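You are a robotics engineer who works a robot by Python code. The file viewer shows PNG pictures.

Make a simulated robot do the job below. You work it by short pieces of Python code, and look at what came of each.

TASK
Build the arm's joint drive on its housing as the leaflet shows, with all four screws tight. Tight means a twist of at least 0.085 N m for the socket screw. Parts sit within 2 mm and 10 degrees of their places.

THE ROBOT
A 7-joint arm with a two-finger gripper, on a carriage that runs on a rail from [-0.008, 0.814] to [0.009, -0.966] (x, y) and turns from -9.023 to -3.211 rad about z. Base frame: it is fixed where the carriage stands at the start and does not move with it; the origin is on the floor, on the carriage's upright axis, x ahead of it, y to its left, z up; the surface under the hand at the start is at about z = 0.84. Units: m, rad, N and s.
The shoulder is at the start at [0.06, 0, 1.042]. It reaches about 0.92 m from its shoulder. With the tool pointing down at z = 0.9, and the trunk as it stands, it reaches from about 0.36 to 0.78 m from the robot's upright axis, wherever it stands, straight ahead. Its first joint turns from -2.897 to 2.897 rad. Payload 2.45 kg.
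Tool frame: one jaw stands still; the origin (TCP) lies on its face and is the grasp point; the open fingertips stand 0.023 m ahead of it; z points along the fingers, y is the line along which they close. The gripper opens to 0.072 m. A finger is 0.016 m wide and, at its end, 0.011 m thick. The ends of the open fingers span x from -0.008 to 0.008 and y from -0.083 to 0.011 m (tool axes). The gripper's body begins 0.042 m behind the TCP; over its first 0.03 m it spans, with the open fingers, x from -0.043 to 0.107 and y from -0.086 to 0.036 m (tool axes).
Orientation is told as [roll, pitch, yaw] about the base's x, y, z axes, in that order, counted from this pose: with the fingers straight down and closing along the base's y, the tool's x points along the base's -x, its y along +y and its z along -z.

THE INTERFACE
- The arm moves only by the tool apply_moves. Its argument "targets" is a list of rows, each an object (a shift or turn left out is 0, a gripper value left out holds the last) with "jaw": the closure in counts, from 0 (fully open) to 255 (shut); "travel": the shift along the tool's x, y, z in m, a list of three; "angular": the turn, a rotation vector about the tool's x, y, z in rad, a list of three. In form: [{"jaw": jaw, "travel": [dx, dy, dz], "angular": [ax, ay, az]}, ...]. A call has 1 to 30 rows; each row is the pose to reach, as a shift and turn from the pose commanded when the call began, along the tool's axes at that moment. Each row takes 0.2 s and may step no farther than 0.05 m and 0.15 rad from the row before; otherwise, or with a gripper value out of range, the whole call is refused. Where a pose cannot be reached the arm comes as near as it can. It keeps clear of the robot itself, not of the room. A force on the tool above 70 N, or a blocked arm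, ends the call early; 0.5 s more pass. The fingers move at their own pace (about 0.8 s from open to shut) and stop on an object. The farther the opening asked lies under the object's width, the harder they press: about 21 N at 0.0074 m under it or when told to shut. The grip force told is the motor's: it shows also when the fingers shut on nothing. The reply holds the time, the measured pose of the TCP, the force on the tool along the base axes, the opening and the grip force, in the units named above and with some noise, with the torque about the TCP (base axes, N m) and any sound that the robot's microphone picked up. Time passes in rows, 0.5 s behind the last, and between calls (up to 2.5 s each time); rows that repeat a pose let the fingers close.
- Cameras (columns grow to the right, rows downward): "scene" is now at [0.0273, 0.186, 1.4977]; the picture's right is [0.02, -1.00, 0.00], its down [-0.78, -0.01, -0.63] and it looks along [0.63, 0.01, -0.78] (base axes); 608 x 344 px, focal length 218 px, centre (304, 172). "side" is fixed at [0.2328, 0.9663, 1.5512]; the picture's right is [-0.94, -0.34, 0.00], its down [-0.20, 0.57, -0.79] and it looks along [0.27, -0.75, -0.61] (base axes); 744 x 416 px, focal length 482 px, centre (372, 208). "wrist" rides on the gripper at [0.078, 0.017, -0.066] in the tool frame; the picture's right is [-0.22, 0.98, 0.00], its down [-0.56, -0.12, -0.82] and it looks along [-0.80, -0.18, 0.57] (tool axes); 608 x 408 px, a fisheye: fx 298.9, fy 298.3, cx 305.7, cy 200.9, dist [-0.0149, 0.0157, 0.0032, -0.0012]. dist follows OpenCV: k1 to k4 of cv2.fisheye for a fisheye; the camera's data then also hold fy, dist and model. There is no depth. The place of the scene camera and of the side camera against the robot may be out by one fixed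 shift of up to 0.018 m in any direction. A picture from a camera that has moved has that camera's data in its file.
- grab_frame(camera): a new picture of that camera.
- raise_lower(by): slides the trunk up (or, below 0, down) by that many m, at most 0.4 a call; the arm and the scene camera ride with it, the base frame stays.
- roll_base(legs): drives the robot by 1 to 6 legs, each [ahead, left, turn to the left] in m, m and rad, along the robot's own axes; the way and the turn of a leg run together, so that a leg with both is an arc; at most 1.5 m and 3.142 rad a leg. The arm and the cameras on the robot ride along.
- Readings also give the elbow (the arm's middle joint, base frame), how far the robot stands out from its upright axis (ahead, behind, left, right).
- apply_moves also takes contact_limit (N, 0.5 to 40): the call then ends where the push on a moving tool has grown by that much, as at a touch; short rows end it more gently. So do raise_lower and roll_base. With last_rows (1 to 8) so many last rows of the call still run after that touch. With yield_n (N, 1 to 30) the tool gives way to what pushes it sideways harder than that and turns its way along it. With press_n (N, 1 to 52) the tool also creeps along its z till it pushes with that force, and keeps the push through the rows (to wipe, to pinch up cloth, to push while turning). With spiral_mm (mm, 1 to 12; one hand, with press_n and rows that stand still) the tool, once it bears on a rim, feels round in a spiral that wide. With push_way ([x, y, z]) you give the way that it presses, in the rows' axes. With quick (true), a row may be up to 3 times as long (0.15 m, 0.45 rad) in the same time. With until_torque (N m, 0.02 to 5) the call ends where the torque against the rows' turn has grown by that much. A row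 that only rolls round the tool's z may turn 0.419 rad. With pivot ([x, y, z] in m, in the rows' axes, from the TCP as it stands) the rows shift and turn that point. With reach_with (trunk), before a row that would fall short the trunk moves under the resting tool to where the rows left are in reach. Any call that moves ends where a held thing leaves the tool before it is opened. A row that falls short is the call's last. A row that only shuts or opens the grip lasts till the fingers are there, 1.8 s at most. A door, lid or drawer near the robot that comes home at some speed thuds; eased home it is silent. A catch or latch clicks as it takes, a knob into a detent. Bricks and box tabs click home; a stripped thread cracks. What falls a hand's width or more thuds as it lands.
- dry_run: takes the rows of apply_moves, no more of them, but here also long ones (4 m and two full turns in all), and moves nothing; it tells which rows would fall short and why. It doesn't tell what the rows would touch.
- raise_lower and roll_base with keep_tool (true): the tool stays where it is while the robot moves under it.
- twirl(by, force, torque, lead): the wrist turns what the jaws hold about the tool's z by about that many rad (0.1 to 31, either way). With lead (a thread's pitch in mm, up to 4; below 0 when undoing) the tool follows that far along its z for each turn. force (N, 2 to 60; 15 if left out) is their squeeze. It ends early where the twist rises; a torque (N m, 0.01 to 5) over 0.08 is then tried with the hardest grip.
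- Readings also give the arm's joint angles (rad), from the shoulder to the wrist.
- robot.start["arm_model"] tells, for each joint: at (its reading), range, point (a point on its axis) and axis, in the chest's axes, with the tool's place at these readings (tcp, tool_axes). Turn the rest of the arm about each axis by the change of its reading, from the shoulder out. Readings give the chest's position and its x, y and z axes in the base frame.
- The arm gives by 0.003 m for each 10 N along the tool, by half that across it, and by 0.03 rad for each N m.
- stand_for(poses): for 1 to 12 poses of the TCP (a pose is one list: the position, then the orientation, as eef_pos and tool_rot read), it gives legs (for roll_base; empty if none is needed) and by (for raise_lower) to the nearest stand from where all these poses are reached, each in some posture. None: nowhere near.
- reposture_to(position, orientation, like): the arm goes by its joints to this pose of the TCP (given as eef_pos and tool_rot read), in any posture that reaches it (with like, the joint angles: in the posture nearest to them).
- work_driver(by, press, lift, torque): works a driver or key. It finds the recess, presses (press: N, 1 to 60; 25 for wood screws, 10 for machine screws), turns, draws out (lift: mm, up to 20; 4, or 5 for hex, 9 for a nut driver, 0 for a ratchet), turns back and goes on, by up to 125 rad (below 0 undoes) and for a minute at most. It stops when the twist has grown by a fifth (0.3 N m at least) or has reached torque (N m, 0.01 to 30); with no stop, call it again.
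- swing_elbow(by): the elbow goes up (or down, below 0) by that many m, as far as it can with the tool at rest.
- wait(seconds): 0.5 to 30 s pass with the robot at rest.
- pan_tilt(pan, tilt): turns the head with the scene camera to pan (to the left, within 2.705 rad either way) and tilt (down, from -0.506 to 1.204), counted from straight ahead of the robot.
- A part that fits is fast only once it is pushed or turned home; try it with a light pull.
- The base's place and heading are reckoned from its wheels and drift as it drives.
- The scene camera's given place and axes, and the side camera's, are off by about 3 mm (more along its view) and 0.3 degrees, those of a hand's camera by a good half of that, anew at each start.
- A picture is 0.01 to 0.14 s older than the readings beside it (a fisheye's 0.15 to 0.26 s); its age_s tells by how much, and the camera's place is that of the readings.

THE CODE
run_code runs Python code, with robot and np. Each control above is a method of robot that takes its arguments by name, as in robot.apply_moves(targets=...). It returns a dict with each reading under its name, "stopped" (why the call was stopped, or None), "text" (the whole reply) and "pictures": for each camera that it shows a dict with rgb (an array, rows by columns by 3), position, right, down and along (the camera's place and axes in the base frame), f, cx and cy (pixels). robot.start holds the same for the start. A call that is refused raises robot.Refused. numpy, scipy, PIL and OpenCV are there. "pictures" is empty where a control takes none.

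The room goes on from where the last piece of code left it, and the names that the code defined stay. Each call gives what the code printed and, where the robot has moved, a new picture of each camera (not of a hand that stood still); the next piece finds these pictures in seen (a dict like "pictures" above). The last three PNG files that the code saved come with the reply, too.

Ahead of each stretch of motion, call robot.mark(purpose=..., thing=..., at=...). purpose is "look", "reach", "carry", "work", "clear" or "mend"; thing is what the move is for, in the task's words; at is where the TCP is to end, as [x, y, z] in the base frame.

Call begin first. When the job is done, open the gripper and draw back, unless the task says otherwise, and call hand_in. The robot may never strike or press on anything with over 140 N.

Request:
begin()

```text
The code runs in /workdir/runs/start0.
time_s: 0.0
eef_pos: [0.3858, -0.0921, 1.1228]
tool_rot: [0.002, 0.0, 0.002]
ft_force: [-0.1, -0.4, 0.1]
ft_torque: [-0.01, 0.03, 0.01]
width: 0.072
finger_force: 0.0
joint angles: [0.236, 0.016, -0.04, 2.124, -0.321, 1.175, -0.599]
elbow: [0.1044, -0.0114, 1.4476]
trunk travel left (down, up): [-0.525, 0.065]
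robot x, y, heading: [0.0004, 0.0013, -0.0]
stands out: [0.448, 0.228, 1.025, 1.177]
chest position: [-0.0011, -0.0003, 1.0426]
chest axes: [[1.0, 0.0, 0.0], [0.0, 1.0, 0.0], [0.0, 0.0, 1.0]]
head pan, tilt: [0.016, 0.892]
at 0 s; pictures: scene, wrist, side
```

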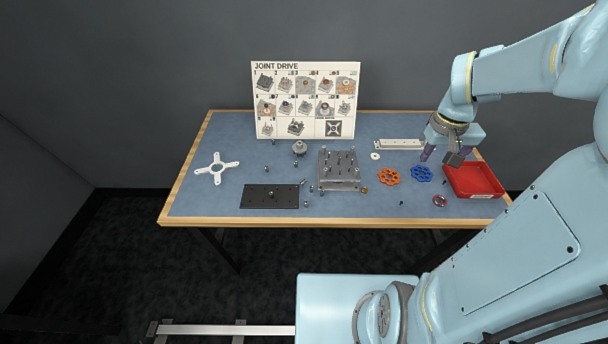

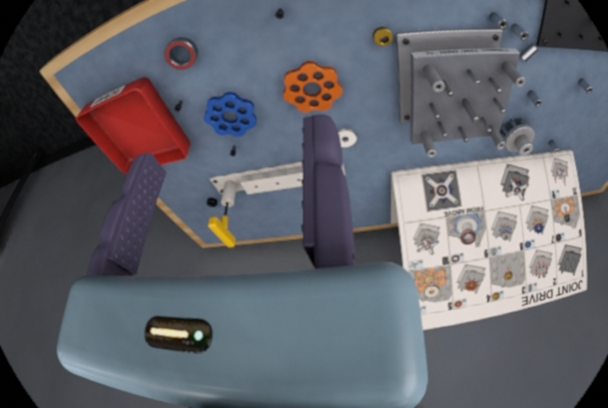

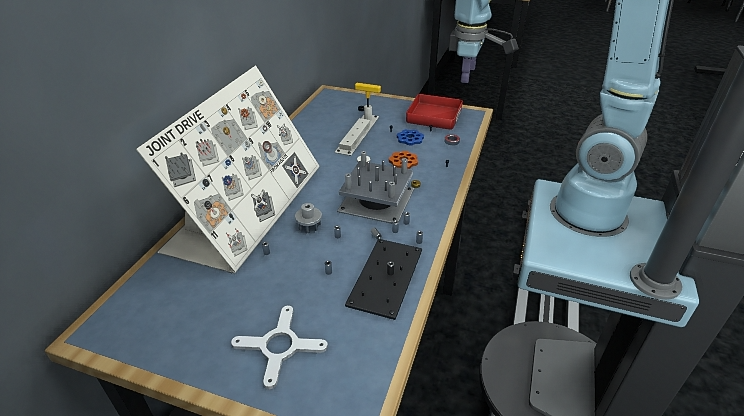

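```python
import cv2, os, json
from PIL import Image
print(robot.start.keys())
print(robot.start['arm_model'])
for k,p in robot.start['pictures'].items():
    print(k,{a:b for a,b in p.items() if a!='rgb'})
def crop(p,x0,y0,x1,y1,s,name):
    im=p['rgb'] if isinstance(p,dict) else p
    c=np.asarray(im)[y0:y1,x0:x1]
    c=cv2.resize(c,None,fx=s,fy=s,interpolation=cv2.INTER_CUBIC)
    Image.fromarray(c).save(name)
P=robot.start['pictures']
crop(P['scene'],240,55,370,145,9,'a.png')
crop(P['side'],130,60,330,280,5,'b.png')
crop(P['wrist'],380,140,600,340,5,'c.png')
print([m for m in dir(robot) if not m.startswith('_')])
```

```text
dict_keys(['stopped', 'text', 'time_s', 'eef_pos', 'tool_rot', 'ft_force', 'ft_torque', 'width', 'finger_force', 'joint angles', 'elbow', 'trunk travel left (down, up)', 'robot x, y, heading', 'stands out', 'chest position', 'chest axes', 'head pan, tilt', 'pictures', 'arm_model'])
{'at': [0.23632, 0.01658, -0.03979, 2.12407, -0.32079, 1.17478, -0.59795], 'range': [[-2.86234, 2.86234], [-1.46608, 2.05949], [-2.56563, 2.56563], [0.03491, 2.56563], [-2.86234, 2.86234], [-2.86234, 2.86234], [-3.00197, 3.00197]], 'point': [[0.06, 0.0, -0.1684], [0.06, 0.0, 0.0], [0.062, -0.0005, 0.1217], [0.1034, -0.012, 0.4052], [0.2072, -0.0414, 0.3815], [0.3858, -0.0921, 0.2626], [0.3858, -0.0921, 0.1926]], 'axis': [[0.0, 0.0, -1.0], [0.2341, 0.9722, 0.0], [0.0161, -0.0039, 0.9999], [0.2725, 0.9621, -0.0007], [0.8101, -0.2298, -0.5394], [0.4874, 0.7157, -0.5002], [0.0, 0.0, -1.0]], 'slides': [False, False, False, False, False, False, False], 'tcp': [0.3858, -0.0921, 0.081], 'tool_axes': [[-1.0, 0.0, 0.0], [0.0, 1.0, 0.0], [0.0, 0.0, -1.0]]}
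scene {'position': array([0.0273, 0.186 , 1.4977]), 'right': array([ 0.0159, -0.9999,  0.    ]), 'down': array([-0.7782, -0.0124, -0.6279]), 'along': array([ 0.6278,  0.01  , -0.7783]), 'f': 218.1, 'cx': 304.0, 'cy': 172.0, 'age_s': 0.103}
wrist {'position': array([ 0.3074, -0.0759,  1.1898]), 'right': array([ 0.2168,  0.9762, -0.    ]), 'down': array([ 0.56  , -0.1243,  0.8191]), 'along': array([ 0.7996, -0.1775, -0.5737]), 'f': 298.9, 'cx': 305.7, 'cy': 200.9, 'fy': 298.3, 'dist': array([-0.0149,  0.0157,  0.0032, -0.0012]), 'model': 'fisheye', 'age_s': 0.23}
side {'position': array([0.2328, 0.9663, 1.5512]), 'right': array([-0.9413, -0.3377,  0.    ]), 'down': array([-0.2049,  0.5711, -0.7949]), 'along': array([ 0.2684, -0.7482, -0.6067]), 'f': 481.8, 'cx': 372.0, 'cy': 208.0, 'age_s': 0.096}
['Refused', 'start']
at 0 s; pictures: a.png, b.png, c.png
```

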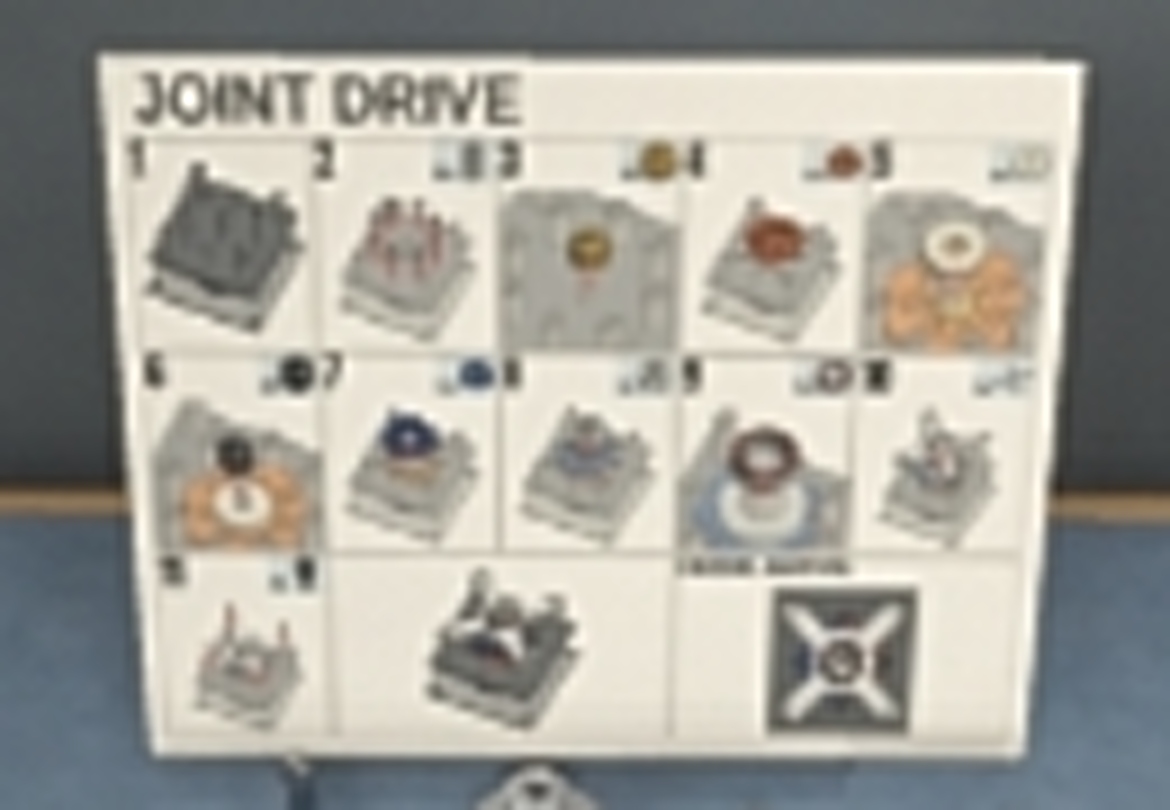

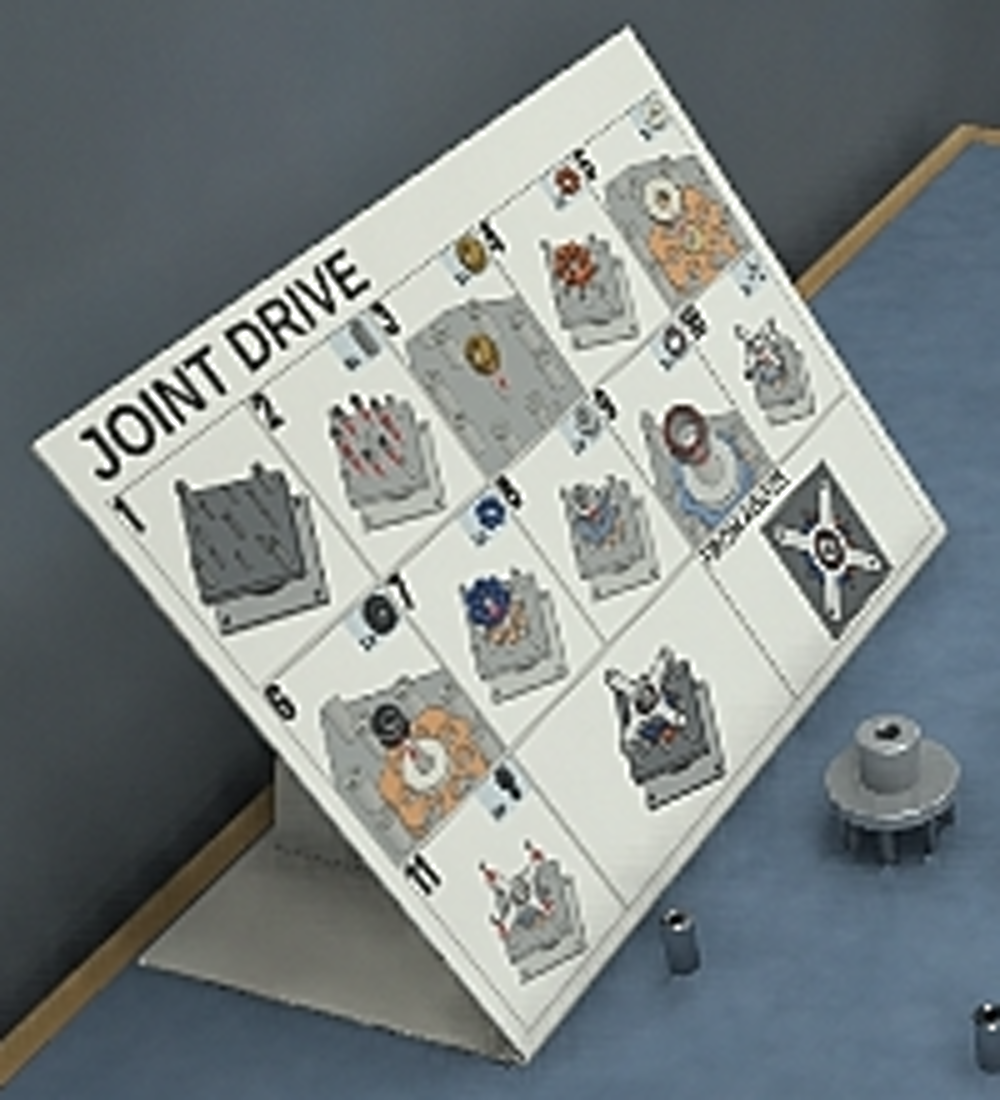

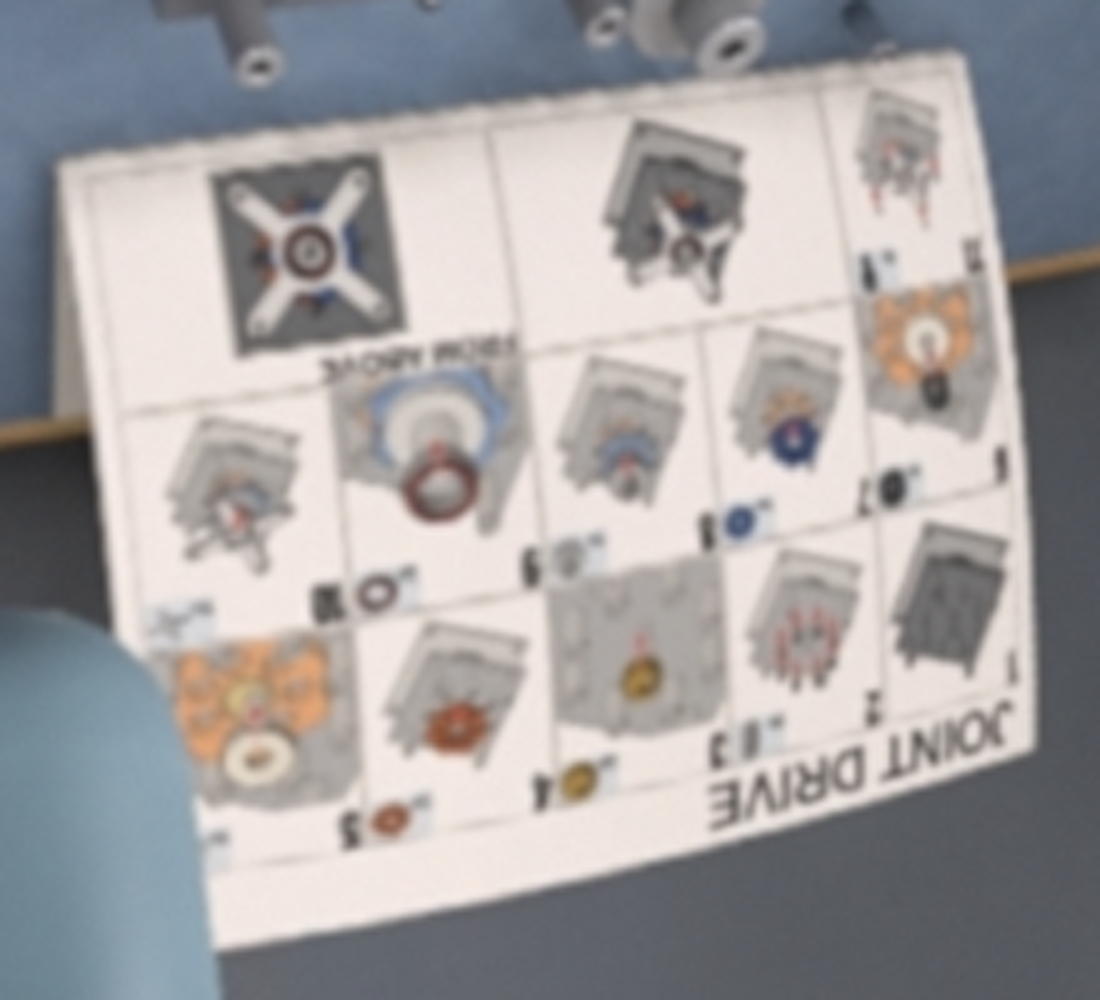

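```python
crop(P['scene'],180,125,520,225,5,'a.png')
crop(P['side'],220,70,500,400,4,'b.png')
crop(P['wrist'],60,0,608,260,3,'c.png')
```

```text
at 0 s; pictures: a.png, b.png, c.png
```

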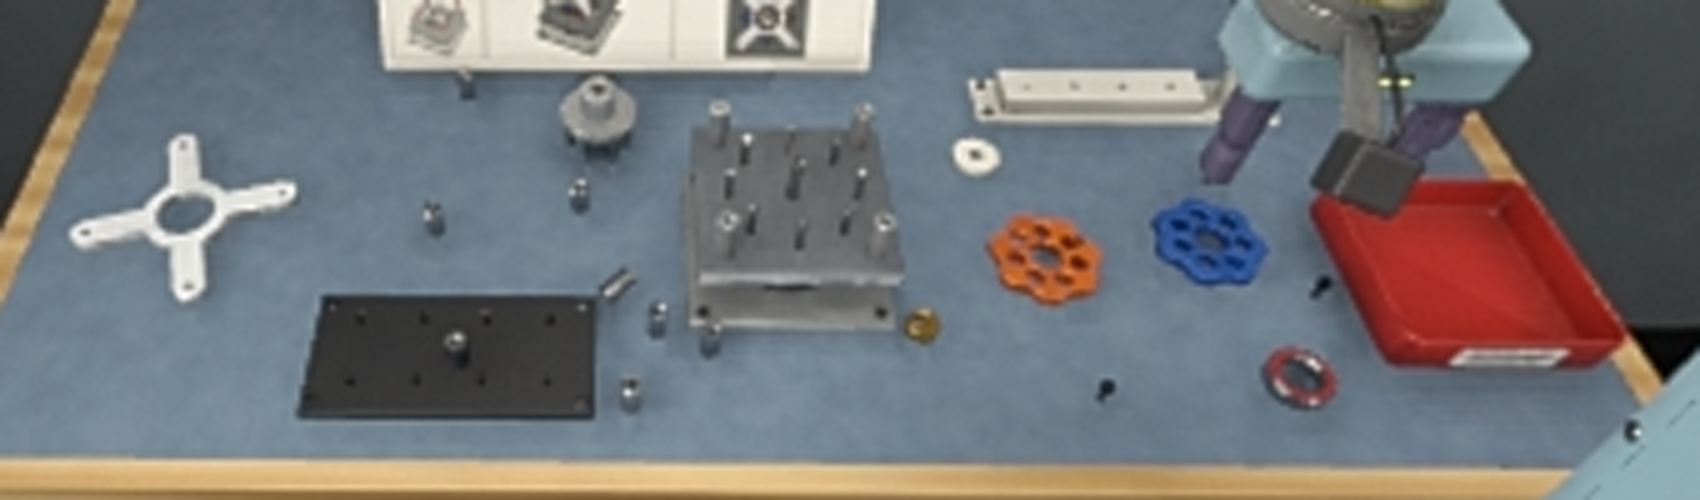

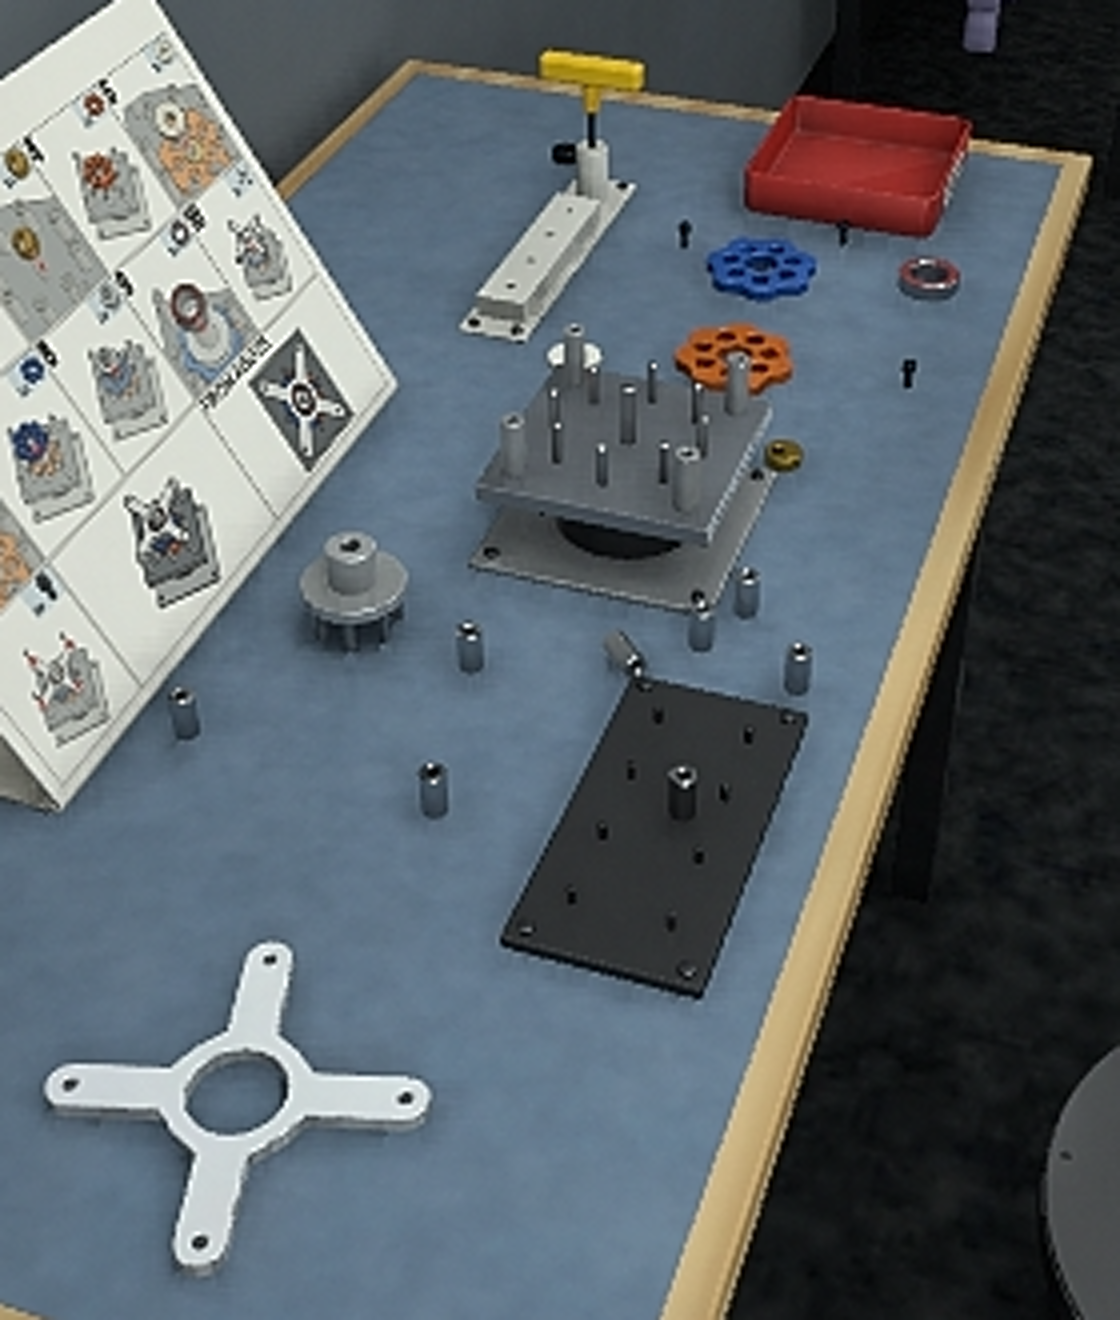

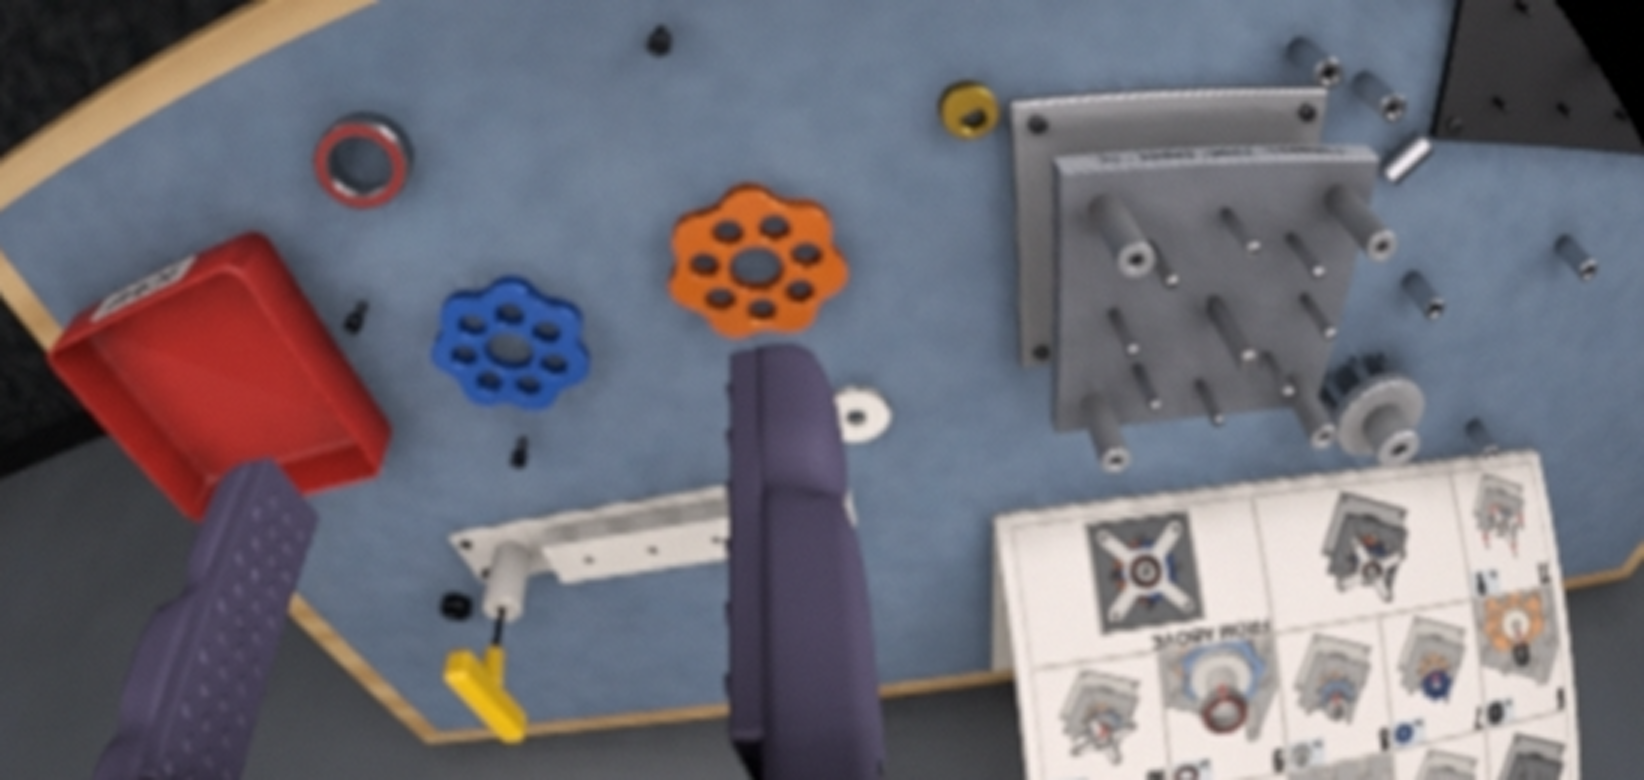

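```python
import time
from scipy.spatial.transform import Rotation as Rot
from scipy.optimize import least_squares
def avg(cam,n=8):
    acc=None; ps=[]
    for i in range(n):
        r=robot.grab_frame(camera=cam)
        p=r['pictures'][cam]; ps.append(p)
        acc=p['rgb'].astype(np.float64) if acc is None else acc+p['rgb']
    q=dict(p); q['f32']=acc/n; q['rgb']=np.clip(acc/n+0.5,0,255).astype(np.uint8)
    for k in ('position','right','down','along'): q[k]=np.mean([a[k] for a in ps],0)
    q['all']=[a['position'] for a in ps]
    return q,r
t=time.time()
S0,r=avg('scene',12); print(time.time()-t); print(r['text']); print(r.keys())
D0,r=avg('side',12)
W0,r=avg('wrist',12); print(r['text'])
print(np.array(W0['all']))
crop(S0,180,125,520,225,5,'a.png')
crop(D0,320,75,480,235,7,'b.png')
crop(W0,60,0,360,260,4,'c.png')
```

```text
4.79647970199585
taken
dict_keys(['stopped', 'text', 'taken', 'pictures'])
taken
[[ 0.3074 -0.0759  1.1898]
 [ 0.3074 -0.0759  1.1898]
 [ 0.3074 -0.0759  1.1898]
 [ 0.3074 -0.0759  1.1898]
 [ 0.3074 -0.0759  1.1898]
 [ 0.3074 -0.0759  1.1898]
 [ 0.3074 -0.0759  1.1898]
 [ 0.3074 -0.0759  1.1898]
 [ 0.3074 -0.0759  1.1898]
 [ 0.3074 -0.0759  1.1898]
 [ 0.3074 -0.0759  1.1898]
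 [ 0.3074 -0.0759  1.1898]]
at 0 s; pictures: a.png, b.png, c.png
```

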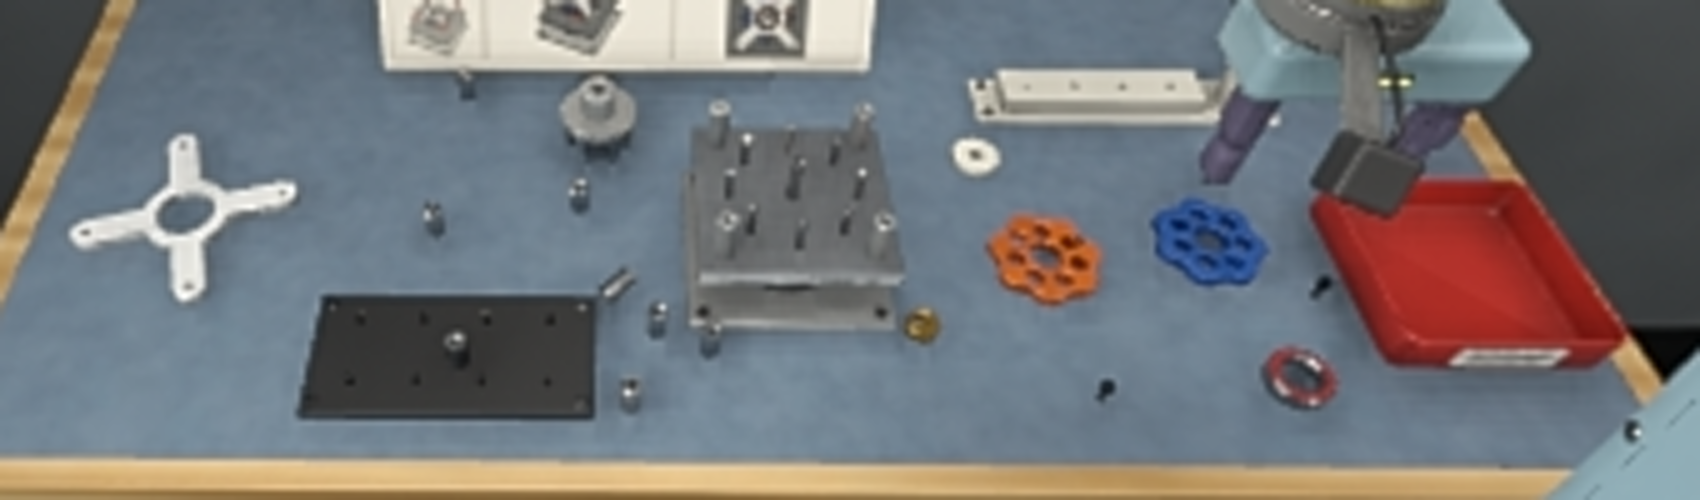

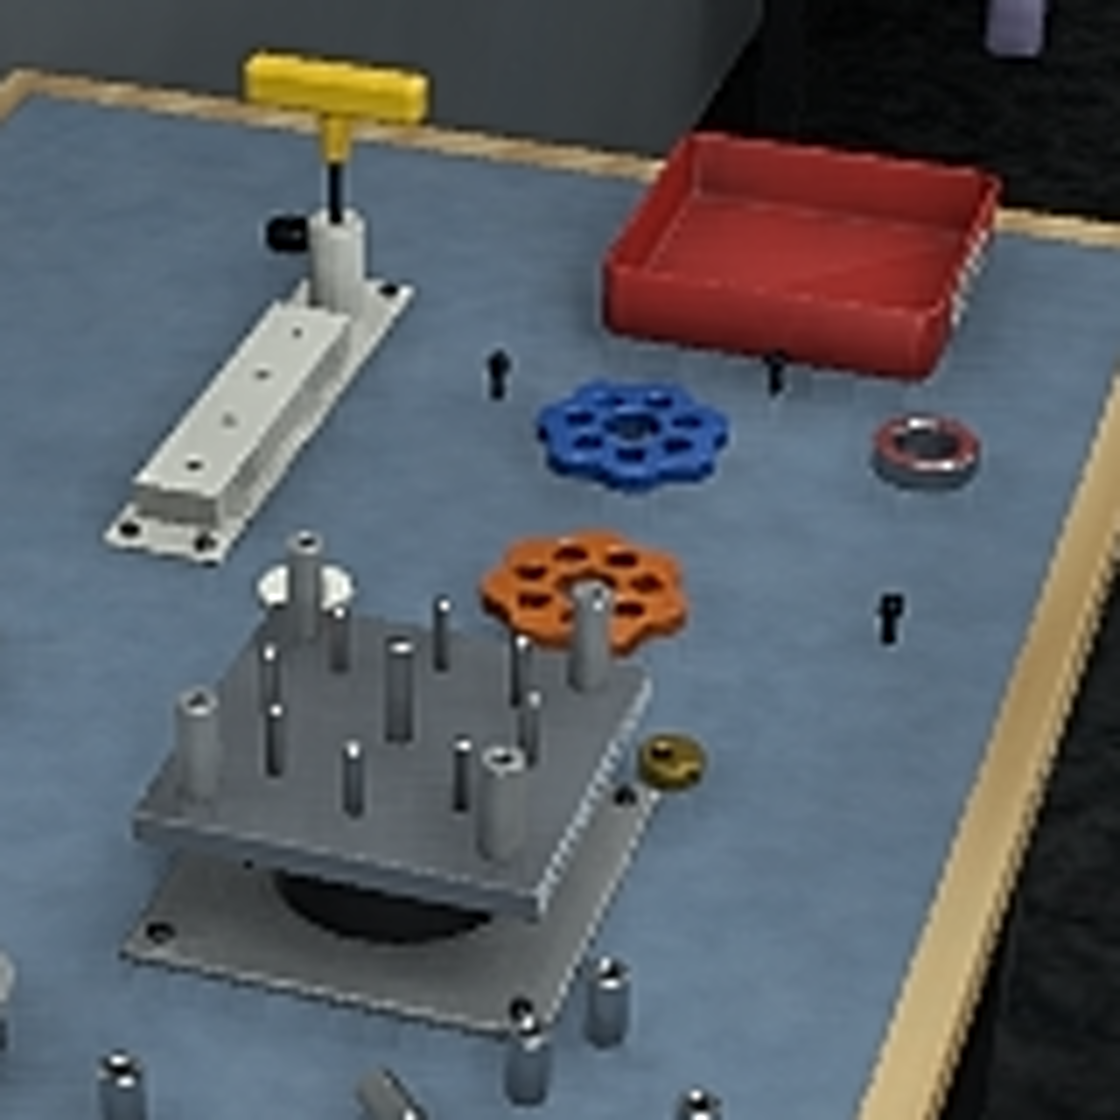

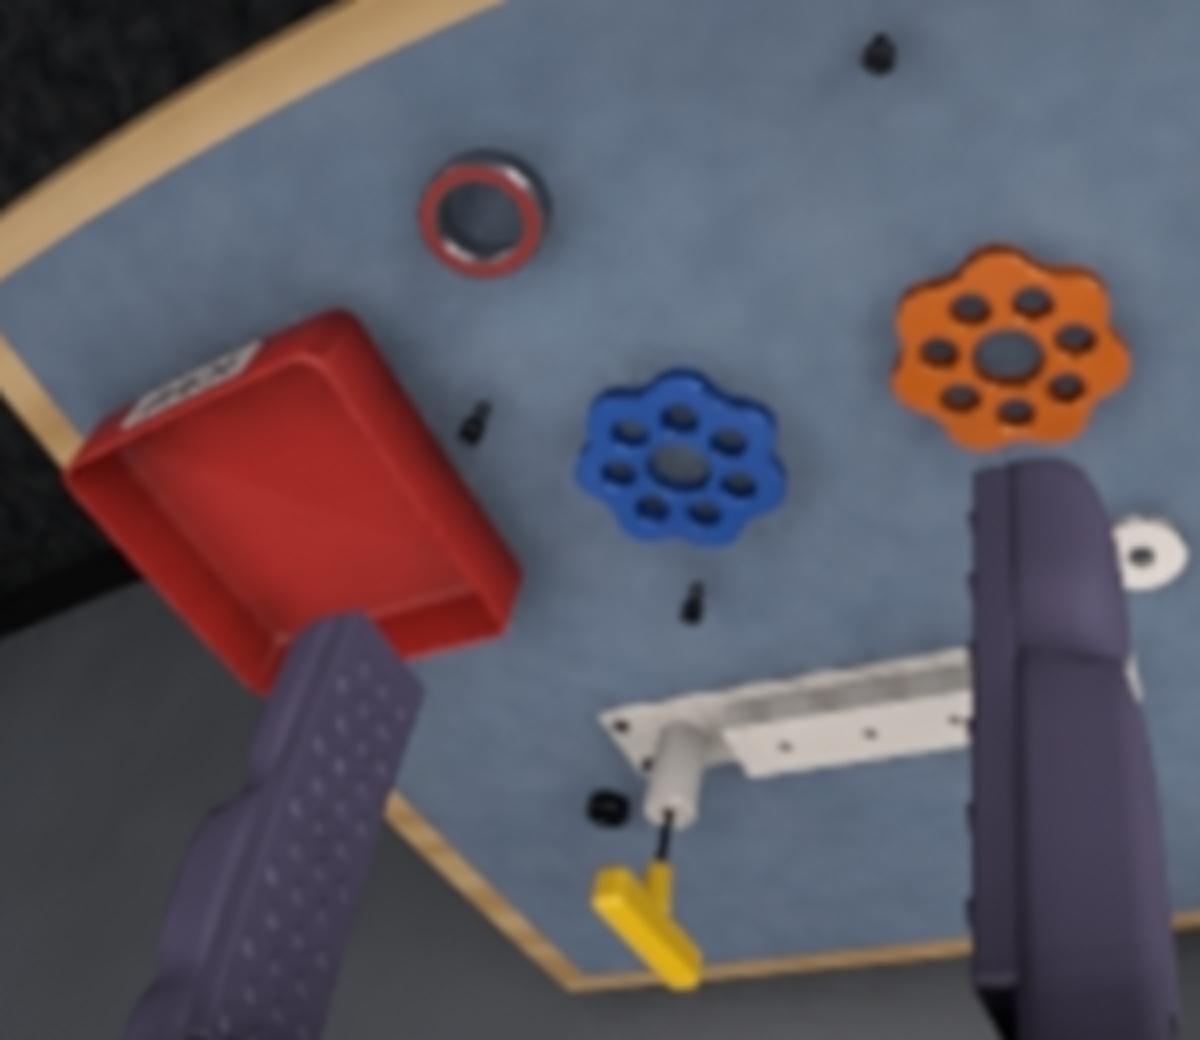

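```python
def camR(p): return np.array([p['right'],p['down'],p['along']],float)
def orth(R):
    u,s,vt=np.linalg.svd(R); return u@vt
def proj(p,X):
    X=np.atleast_2d(np.asarray(X,float)); c=(X-p['position'])@orth(camR(p)).T
    if p.get('model')=='fisheye':
        r=np.hypot(c[:,0],c[:,1]); th=np.arctan2(r,c[:,2]); k=p['dist']
        td=th*(1+k[0]*th**2+k[1]*th**4+k[2]*th**6+k[3]*th**8); s=td/np.maximum(r,1e-12)
        return np.c_[p['f']*s*c[:,0]+p['cx'],p['fy']*s*c[:,1]+p['cy']]
    return np.c_[p['f']*c[:,0]/c[:,2]+p['cx'],p['f']*c[:,1]/c[:,2]+p['cy']]
def ray(p,uv):
    uv=np.atleast_2d(np.asarray(uv,float))
    if p.get('model')=='fisheye':
        x=(uv[:,0]-p['cx'])/p['f']; y=(uv[:,1]-p['cy'])/p['fy']; td=np.hypot(x,y); th=td.copy(); k=p['dist']
        for i in range(12): th=td/(1+k[0]*th**2+k[1]*th**4+k[2]*th**6+k[3]*th**8)
        s=np.sin(th)/np.maximum(td,1e-12); c=np.c_[x*s,y*s,np.cos(th)]
    else:
        c=np.c_[(uv[:,0]-p['cx'])/p['f'],(uv[:,1]-p['cy'])/p['f'],np.ones(len(uv))]; c/=np.linalg.norm(c,axis=1)[:,None]
    return c@orth(camR(p))
def onz(p,uv,z):
    d=ray(p,uv); t=(z-p['position'][2])/d[:,2]; return p['position']+d*t[:,None]
def tri(obs):
    A=np.zeros((3,3)); b=np.zeros(3)
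    for p,uv in obs:
        d=ray(p,uv)[0]; M=np.eye(3)-np.outer(d,d); A+=M; b+=M@p['position']
    X=np.linalg.solve(A,b); return X,[np.round(proj(p,X)[0]-uv,1) for p,uv in obs]
def uc(x0,y0,s): return lambda u,v: np.array([x0+(u+0.5)/s-0.5,y0+(v+0.5)/s-0.5])
a=uc(180,125,5); b=uc(220,70,4); c=uc(60,0,3); b7=uc(320,75,7)
np.set_printoptions(precision=4,suppress=True,linewidth=160)
pts={
'post++':(a(719,110),b7(198,700),c(1322,434)),
'post+-':(a(864,111),b7(307,543),c(1115,459)),
'post-+':(a(728,218),b7(503,758),c(1380,244)),
'post--':(a(884,221),b7(592,592),c(1137,259)),
'shaft':(a(799,162),b7(401,647),c(1248,354)),
'hub':(a(598,87),b(350,545),c(1398,447)),
'orange':(a(1046,256),b7(585,586),c(757,267)),
'blue':(a(1211,239),b7(634,425),c(508,350)),
'bearing':(a(1302,375),b7(926,443),c(361,165)),
'brass':(a(922,323),b7(672,755),c(968,113)),
'washer':(a(976,156),b7(306,587),c(856,416)),
'bolt--':(a(881,313),b7(625,796),c(1038,124)),
'bolt-+':(a(703,312),b7(520,1008),c(1307,112)),
'r2':(a(433,209),b(432,768),c(1588,267)),
'r3':(a(579,186),b(469,628),c(1435,308)),
'r5':(a(657,309),b(701,604),c(1393,106)),
'r6':(a(710,329),b(748,573),c(1328,70)),
's1':(a(1107,385),b7(891,602),c(659,43)),
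's2':(a(1324,283),b7(776,358),c(354,324)),
}
for k,(s,d,w) in pts.items():
    X,e=tri([(S0,s),(D0,d),(W0,w)]); X2,e2=tri([(S0,s),(D0,d)])
    print(k,X,e,X2,e2)
crop(D0,335,170,415,230,14,'a.png')
```

```text
post++ [0.5898 0.1246 0.9443] [array([0.2, 0.5]), array([1.3, 2. ]), array([0.2, 5.2])] [0.5916 0.125  0.9475] [array([ 0.1, -0.5]), array([0.5, 0.7])]
post+- [0.59   0.022  0.9457] [array([-0.1,  0.3]), array([1.4, 1.9]), array([-0.4,  5.3])] [0.5928 0.0209 0.9475] [array([ 0.2, -0.6]), array([0.5, 0.8])]
post-+ [0.4867 0.1226 0.9459] [array([0.3, 0.7]), array([1.3, 1.3]), array([0.8, 5.7])] [0.4888 0.1234 0.9485] [array([ 0.1, -0.3]), array([0.3, 0.4])]
post-- [0.4867 0.0213 0.9477] [array([0.1, 0.1]), array([1.7, 1.6]), array([0.3, 5.6])] [0.4895 0.0207 0.9488] [array([ 0.2, -0.8]), array([0.6, 0.9])]
shaft [0.5374 0.0733 0.9464] [array([-0.2,  0.6]), array([1.5, 1.5]), array([-0.2,  6. ])] [0.5408 0.0722 0.9477] [array([ 0.1, -0.4]), array([0.3, 0.5])]
hub [0.6527 0.2142 0.9037] [array([0.1, 0.9]), array([1.2, 1.8]), array([0.2, 4.9])] [0.6546 0.2146 0.9077] [array([ 0. , -0.2]), array([0.2, 0.2])]
orange [ 0.5268 -0.1172  0.8623] [array([-0.5, -0. ]), array([1.7, 1.3]), array([-0.7,  4.5])] [ 0.5312 -0.1213  0.8607] [array([ 0.2, -0.7]), array([0.6, 0.8])]
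blue [ 0.5433 -0.242   0.8642] [array([-0.8,  0. ]), array([1.6, 1.5]), array([-1.2,  4.7])] [ 0.5481 -0.2478  0.8627] [array([ 0.2, -0.7]), array([0.5, 0.8])]
bearing [ 0.4246 -0.2611  0.8694] [array([-1.3, -0.6]), array([1.6, 1.1]), array([-2.3,  3.5])] [ 0.4288 -0.27    0.8647] [array([ 0.2, -0.9]), array([0.7, 0.8])]
brass [ 0.4658 -0.0189  0.8617] [array([0.1, 0. ]), array([1.3, 0.9]), array([0.6, 3.3])] [ 0.4679 -0.0191  0.8621] [array([ 0.1, -0.5]), array([0.5, 0.6])]
washer [ 0.6316 -0.087   0.8566] [array([-0.4,  0.2]), array([1.5, 1.6]), array([-0.8,  4.4])] [ 0.6357 -0.0901  0.8567] [array([ 0.2, -0.6]), array([0.5, 0.7])]
bolt-- [0.4748 0.0092 0.8602] [array([-0.1,  0.1]), array([1.4, 0.9]), array([0.1, 3.5])] [0.4776 0.008  0.8597] [array([ 0.1, -0.5]), array([0.5, 0.6])]
bolt-+ [0.4746 0.1346 0.8579] [array([0.2, 0.2]), array([1.3, 1. ]), array([0.5, 3.4])] [0.4766 0.1349 0.859 ] [array([ 0.1, -0.4]), array([0.5, 0.5])]
r2 [0.551  0.3342 0.8749] [array([0.4, 0.7]), array([1.6, 1.8]), array([0.6, 4.4])] [0.5529 0.335  0.8786] [array([ 0.1, -0.3]), array([0.4, 0.5])]
r3 [0.5763 0.2269 0.8758] [array([0.1, 0.4]), array([1.5, 1.6]), array([0.2, 4. ])] [0.5786 0.227  0.878 ] [array([ 0.1, -0.4]), array([0.5, 0.6])]
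r5 [0.4621 0.1666 0.878 ] [array([0.6, 0.3]), array([1.6, 1.6]), array([1.3, 4.6])] [0.4638 0.1682 0.8811] [array([ 0.2, -0.6]), array([0.7, 0.7])]
r6 [0.4461 0.1304 0.878 ] [array([0.6, 0.3]), array([1.3, 1.3]), array([1.5, 4.2])] [0.4476 0.1322 0.881 ] [array([ 0.1, -0.5]), array([0.6, 0.6])]
s1 [ 0.4101 -0.1276  0.8751] [array([-0.4, -0.3]), array([1.6, 0.8]), array([-0.4,  3.2])] [ 0.4133 -0.1313  0.8725] [array([ 0.2, -0.7]), array([0.6, 0.7])]
s2 [ 0.4989 -0.3036  0.8725] [array([-1. , -0.3]), array([1.5, 1.5]), array([-1.8,  4.2])] [ 0.5033 -0.3112  0.87  ] [array([ 0.3, -0.9]), array([0.6, 0.9])]
at 0 s; pictures: a.png
```

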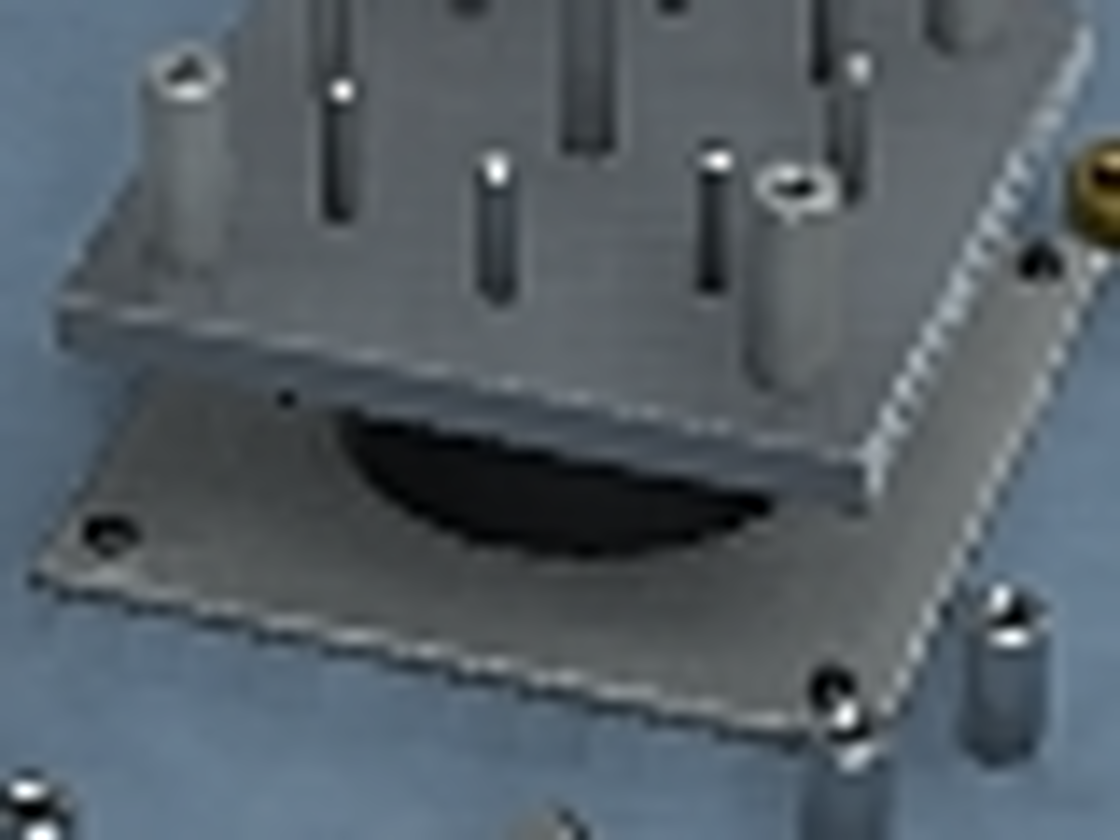

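```python
def adj(p,dt,dr):
    q=dict(p); R=Rot.from_rotvec(dr).as_matrix()
    q['position']=p['position']+dt
    for k in ('right','down','along'): q[k]=R@p[k]
    return q
names=list(pts)
X0=np.array([tri([(S0,pts[k][0]),(D0,pts[k][1])])[0] for k in names])
def res(v):
    sh=v[:3]; cs=adj(S0,sh+v[3:6],v[6:9]); cd=adj(D0,sh+v[9:12],v[12:15]); cw=adj(W0,v[15:18],v[18:21])
    X=v[21:].reshape(-1,3); off=0
    r=[(proj(cs,X)-np.array([pts[k][0] for k in names])).ravel()/0.3,(proj(cd,X)-np.array([pts[k][1] for k in names])).ravel()/0.3,(proj(cw,X)-np.array([pts[k][2] for k in names])).ravel()/0.4,
       sh/0.012,v[3:6]/0.003,v[6:9]/0.005,v[9:12]/0.003,v[12:15]/0.005,v[15:18]/0.0017,v[18:21]/0.004]
    return np.concatenate(r)
s=least_squares(res,np.r_[np.zeros(21),X0.ravel()]); v=s.x
print(v[:21].reshape(-1,3),s.cost)
SA=adj(S0,v[:3]+v[3:6],v[6:9]); DA=adj(D0,v[:3]+v[9:12],v[12:15]); WA=adj(W0,v[15:18],v[18:21])
for k,x in zip(names,v[21:].reshape(-1,3)): print(k,x)
b14=uc(335,170,14)
for z in (0.84,0.845,0.85,0.86): print(z,onz(DA,b14(288,398),z))
print('top plate corners',tri([(SA,a(700,272)),(DA,b14(872,462)),(WA,c(1375,164))]))
print('bolt++',onz(DA,b14(110,533),0.846))
crop(W0,385,10,555,175,7,'a.png')
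crop(S0,305,135,375,200,16,'b.png')
```

```text
[[-0.0018  0.0029 -0.0103]
 [ 0.0006 -0.0002 -0.0005]
 [-0.0018  0.0001  0.003 ]
 [-0.0007  0.0003 -0.0002]
 [ 0.0026  0.0004 -0.0011]
 [ 0.     -0.0001  0.0002]
 [ 0.0002  0.     -0.0022]] 13.989401245899025
post++ [0.5899 0.1279 0.9354]
post+- [0.5907 0.0247 0.9362]
post-+ [0.4865 0.1269 0.9362]
post-- [0.4875 0.0243 0.9371]
shaft [0.5376 0.0771 0.9366]
hub [0.6523 0.2178 0.8947]
orange [ 0.5287 -0.117   0.8491]
blue [ 0.5457 -0.2443  0.8503]
bearing [ 0.4268 -0.266   0.8529]
brass [ 0.4671 -0.0172  0.8488]
washer [ 0.6333 -0.0857  0.8454]
bolt-- [0.4758 0.0119 0.848 ]
bolt-+ [0.4747 0.139  0.8475]
r2 [0.5504 0.3388 0.8664]
r3 [0.5763 0.2312 0.8668]
r5 [0.4617 0.1708 0.8679]
r6 [0.4459 0.1344 0.8674]
s1 [ 0.4115 -0.1289  0.8595]
s2 [ 0.5015 -0.3079  0.8579]
0.84 [[0.5908 0.0855 0.84  ]]
0.845 [[0.5883 0.0918 0.845 ]]
0.85 [[0.5857 0.0981 0.85  ]]
0.86 [[0.5805 0.1107 0.86  ]]
top plate corners (array([0.47  , 0.1433, 0.8993]), [array([0. , 0.2]), array([-1.1, -0.8]), array([ 0.2, -1.9])])
bolt++ [[0.6021 0.1392 0.846 ]]
at 0 s; pictures: a.png, b.png
```

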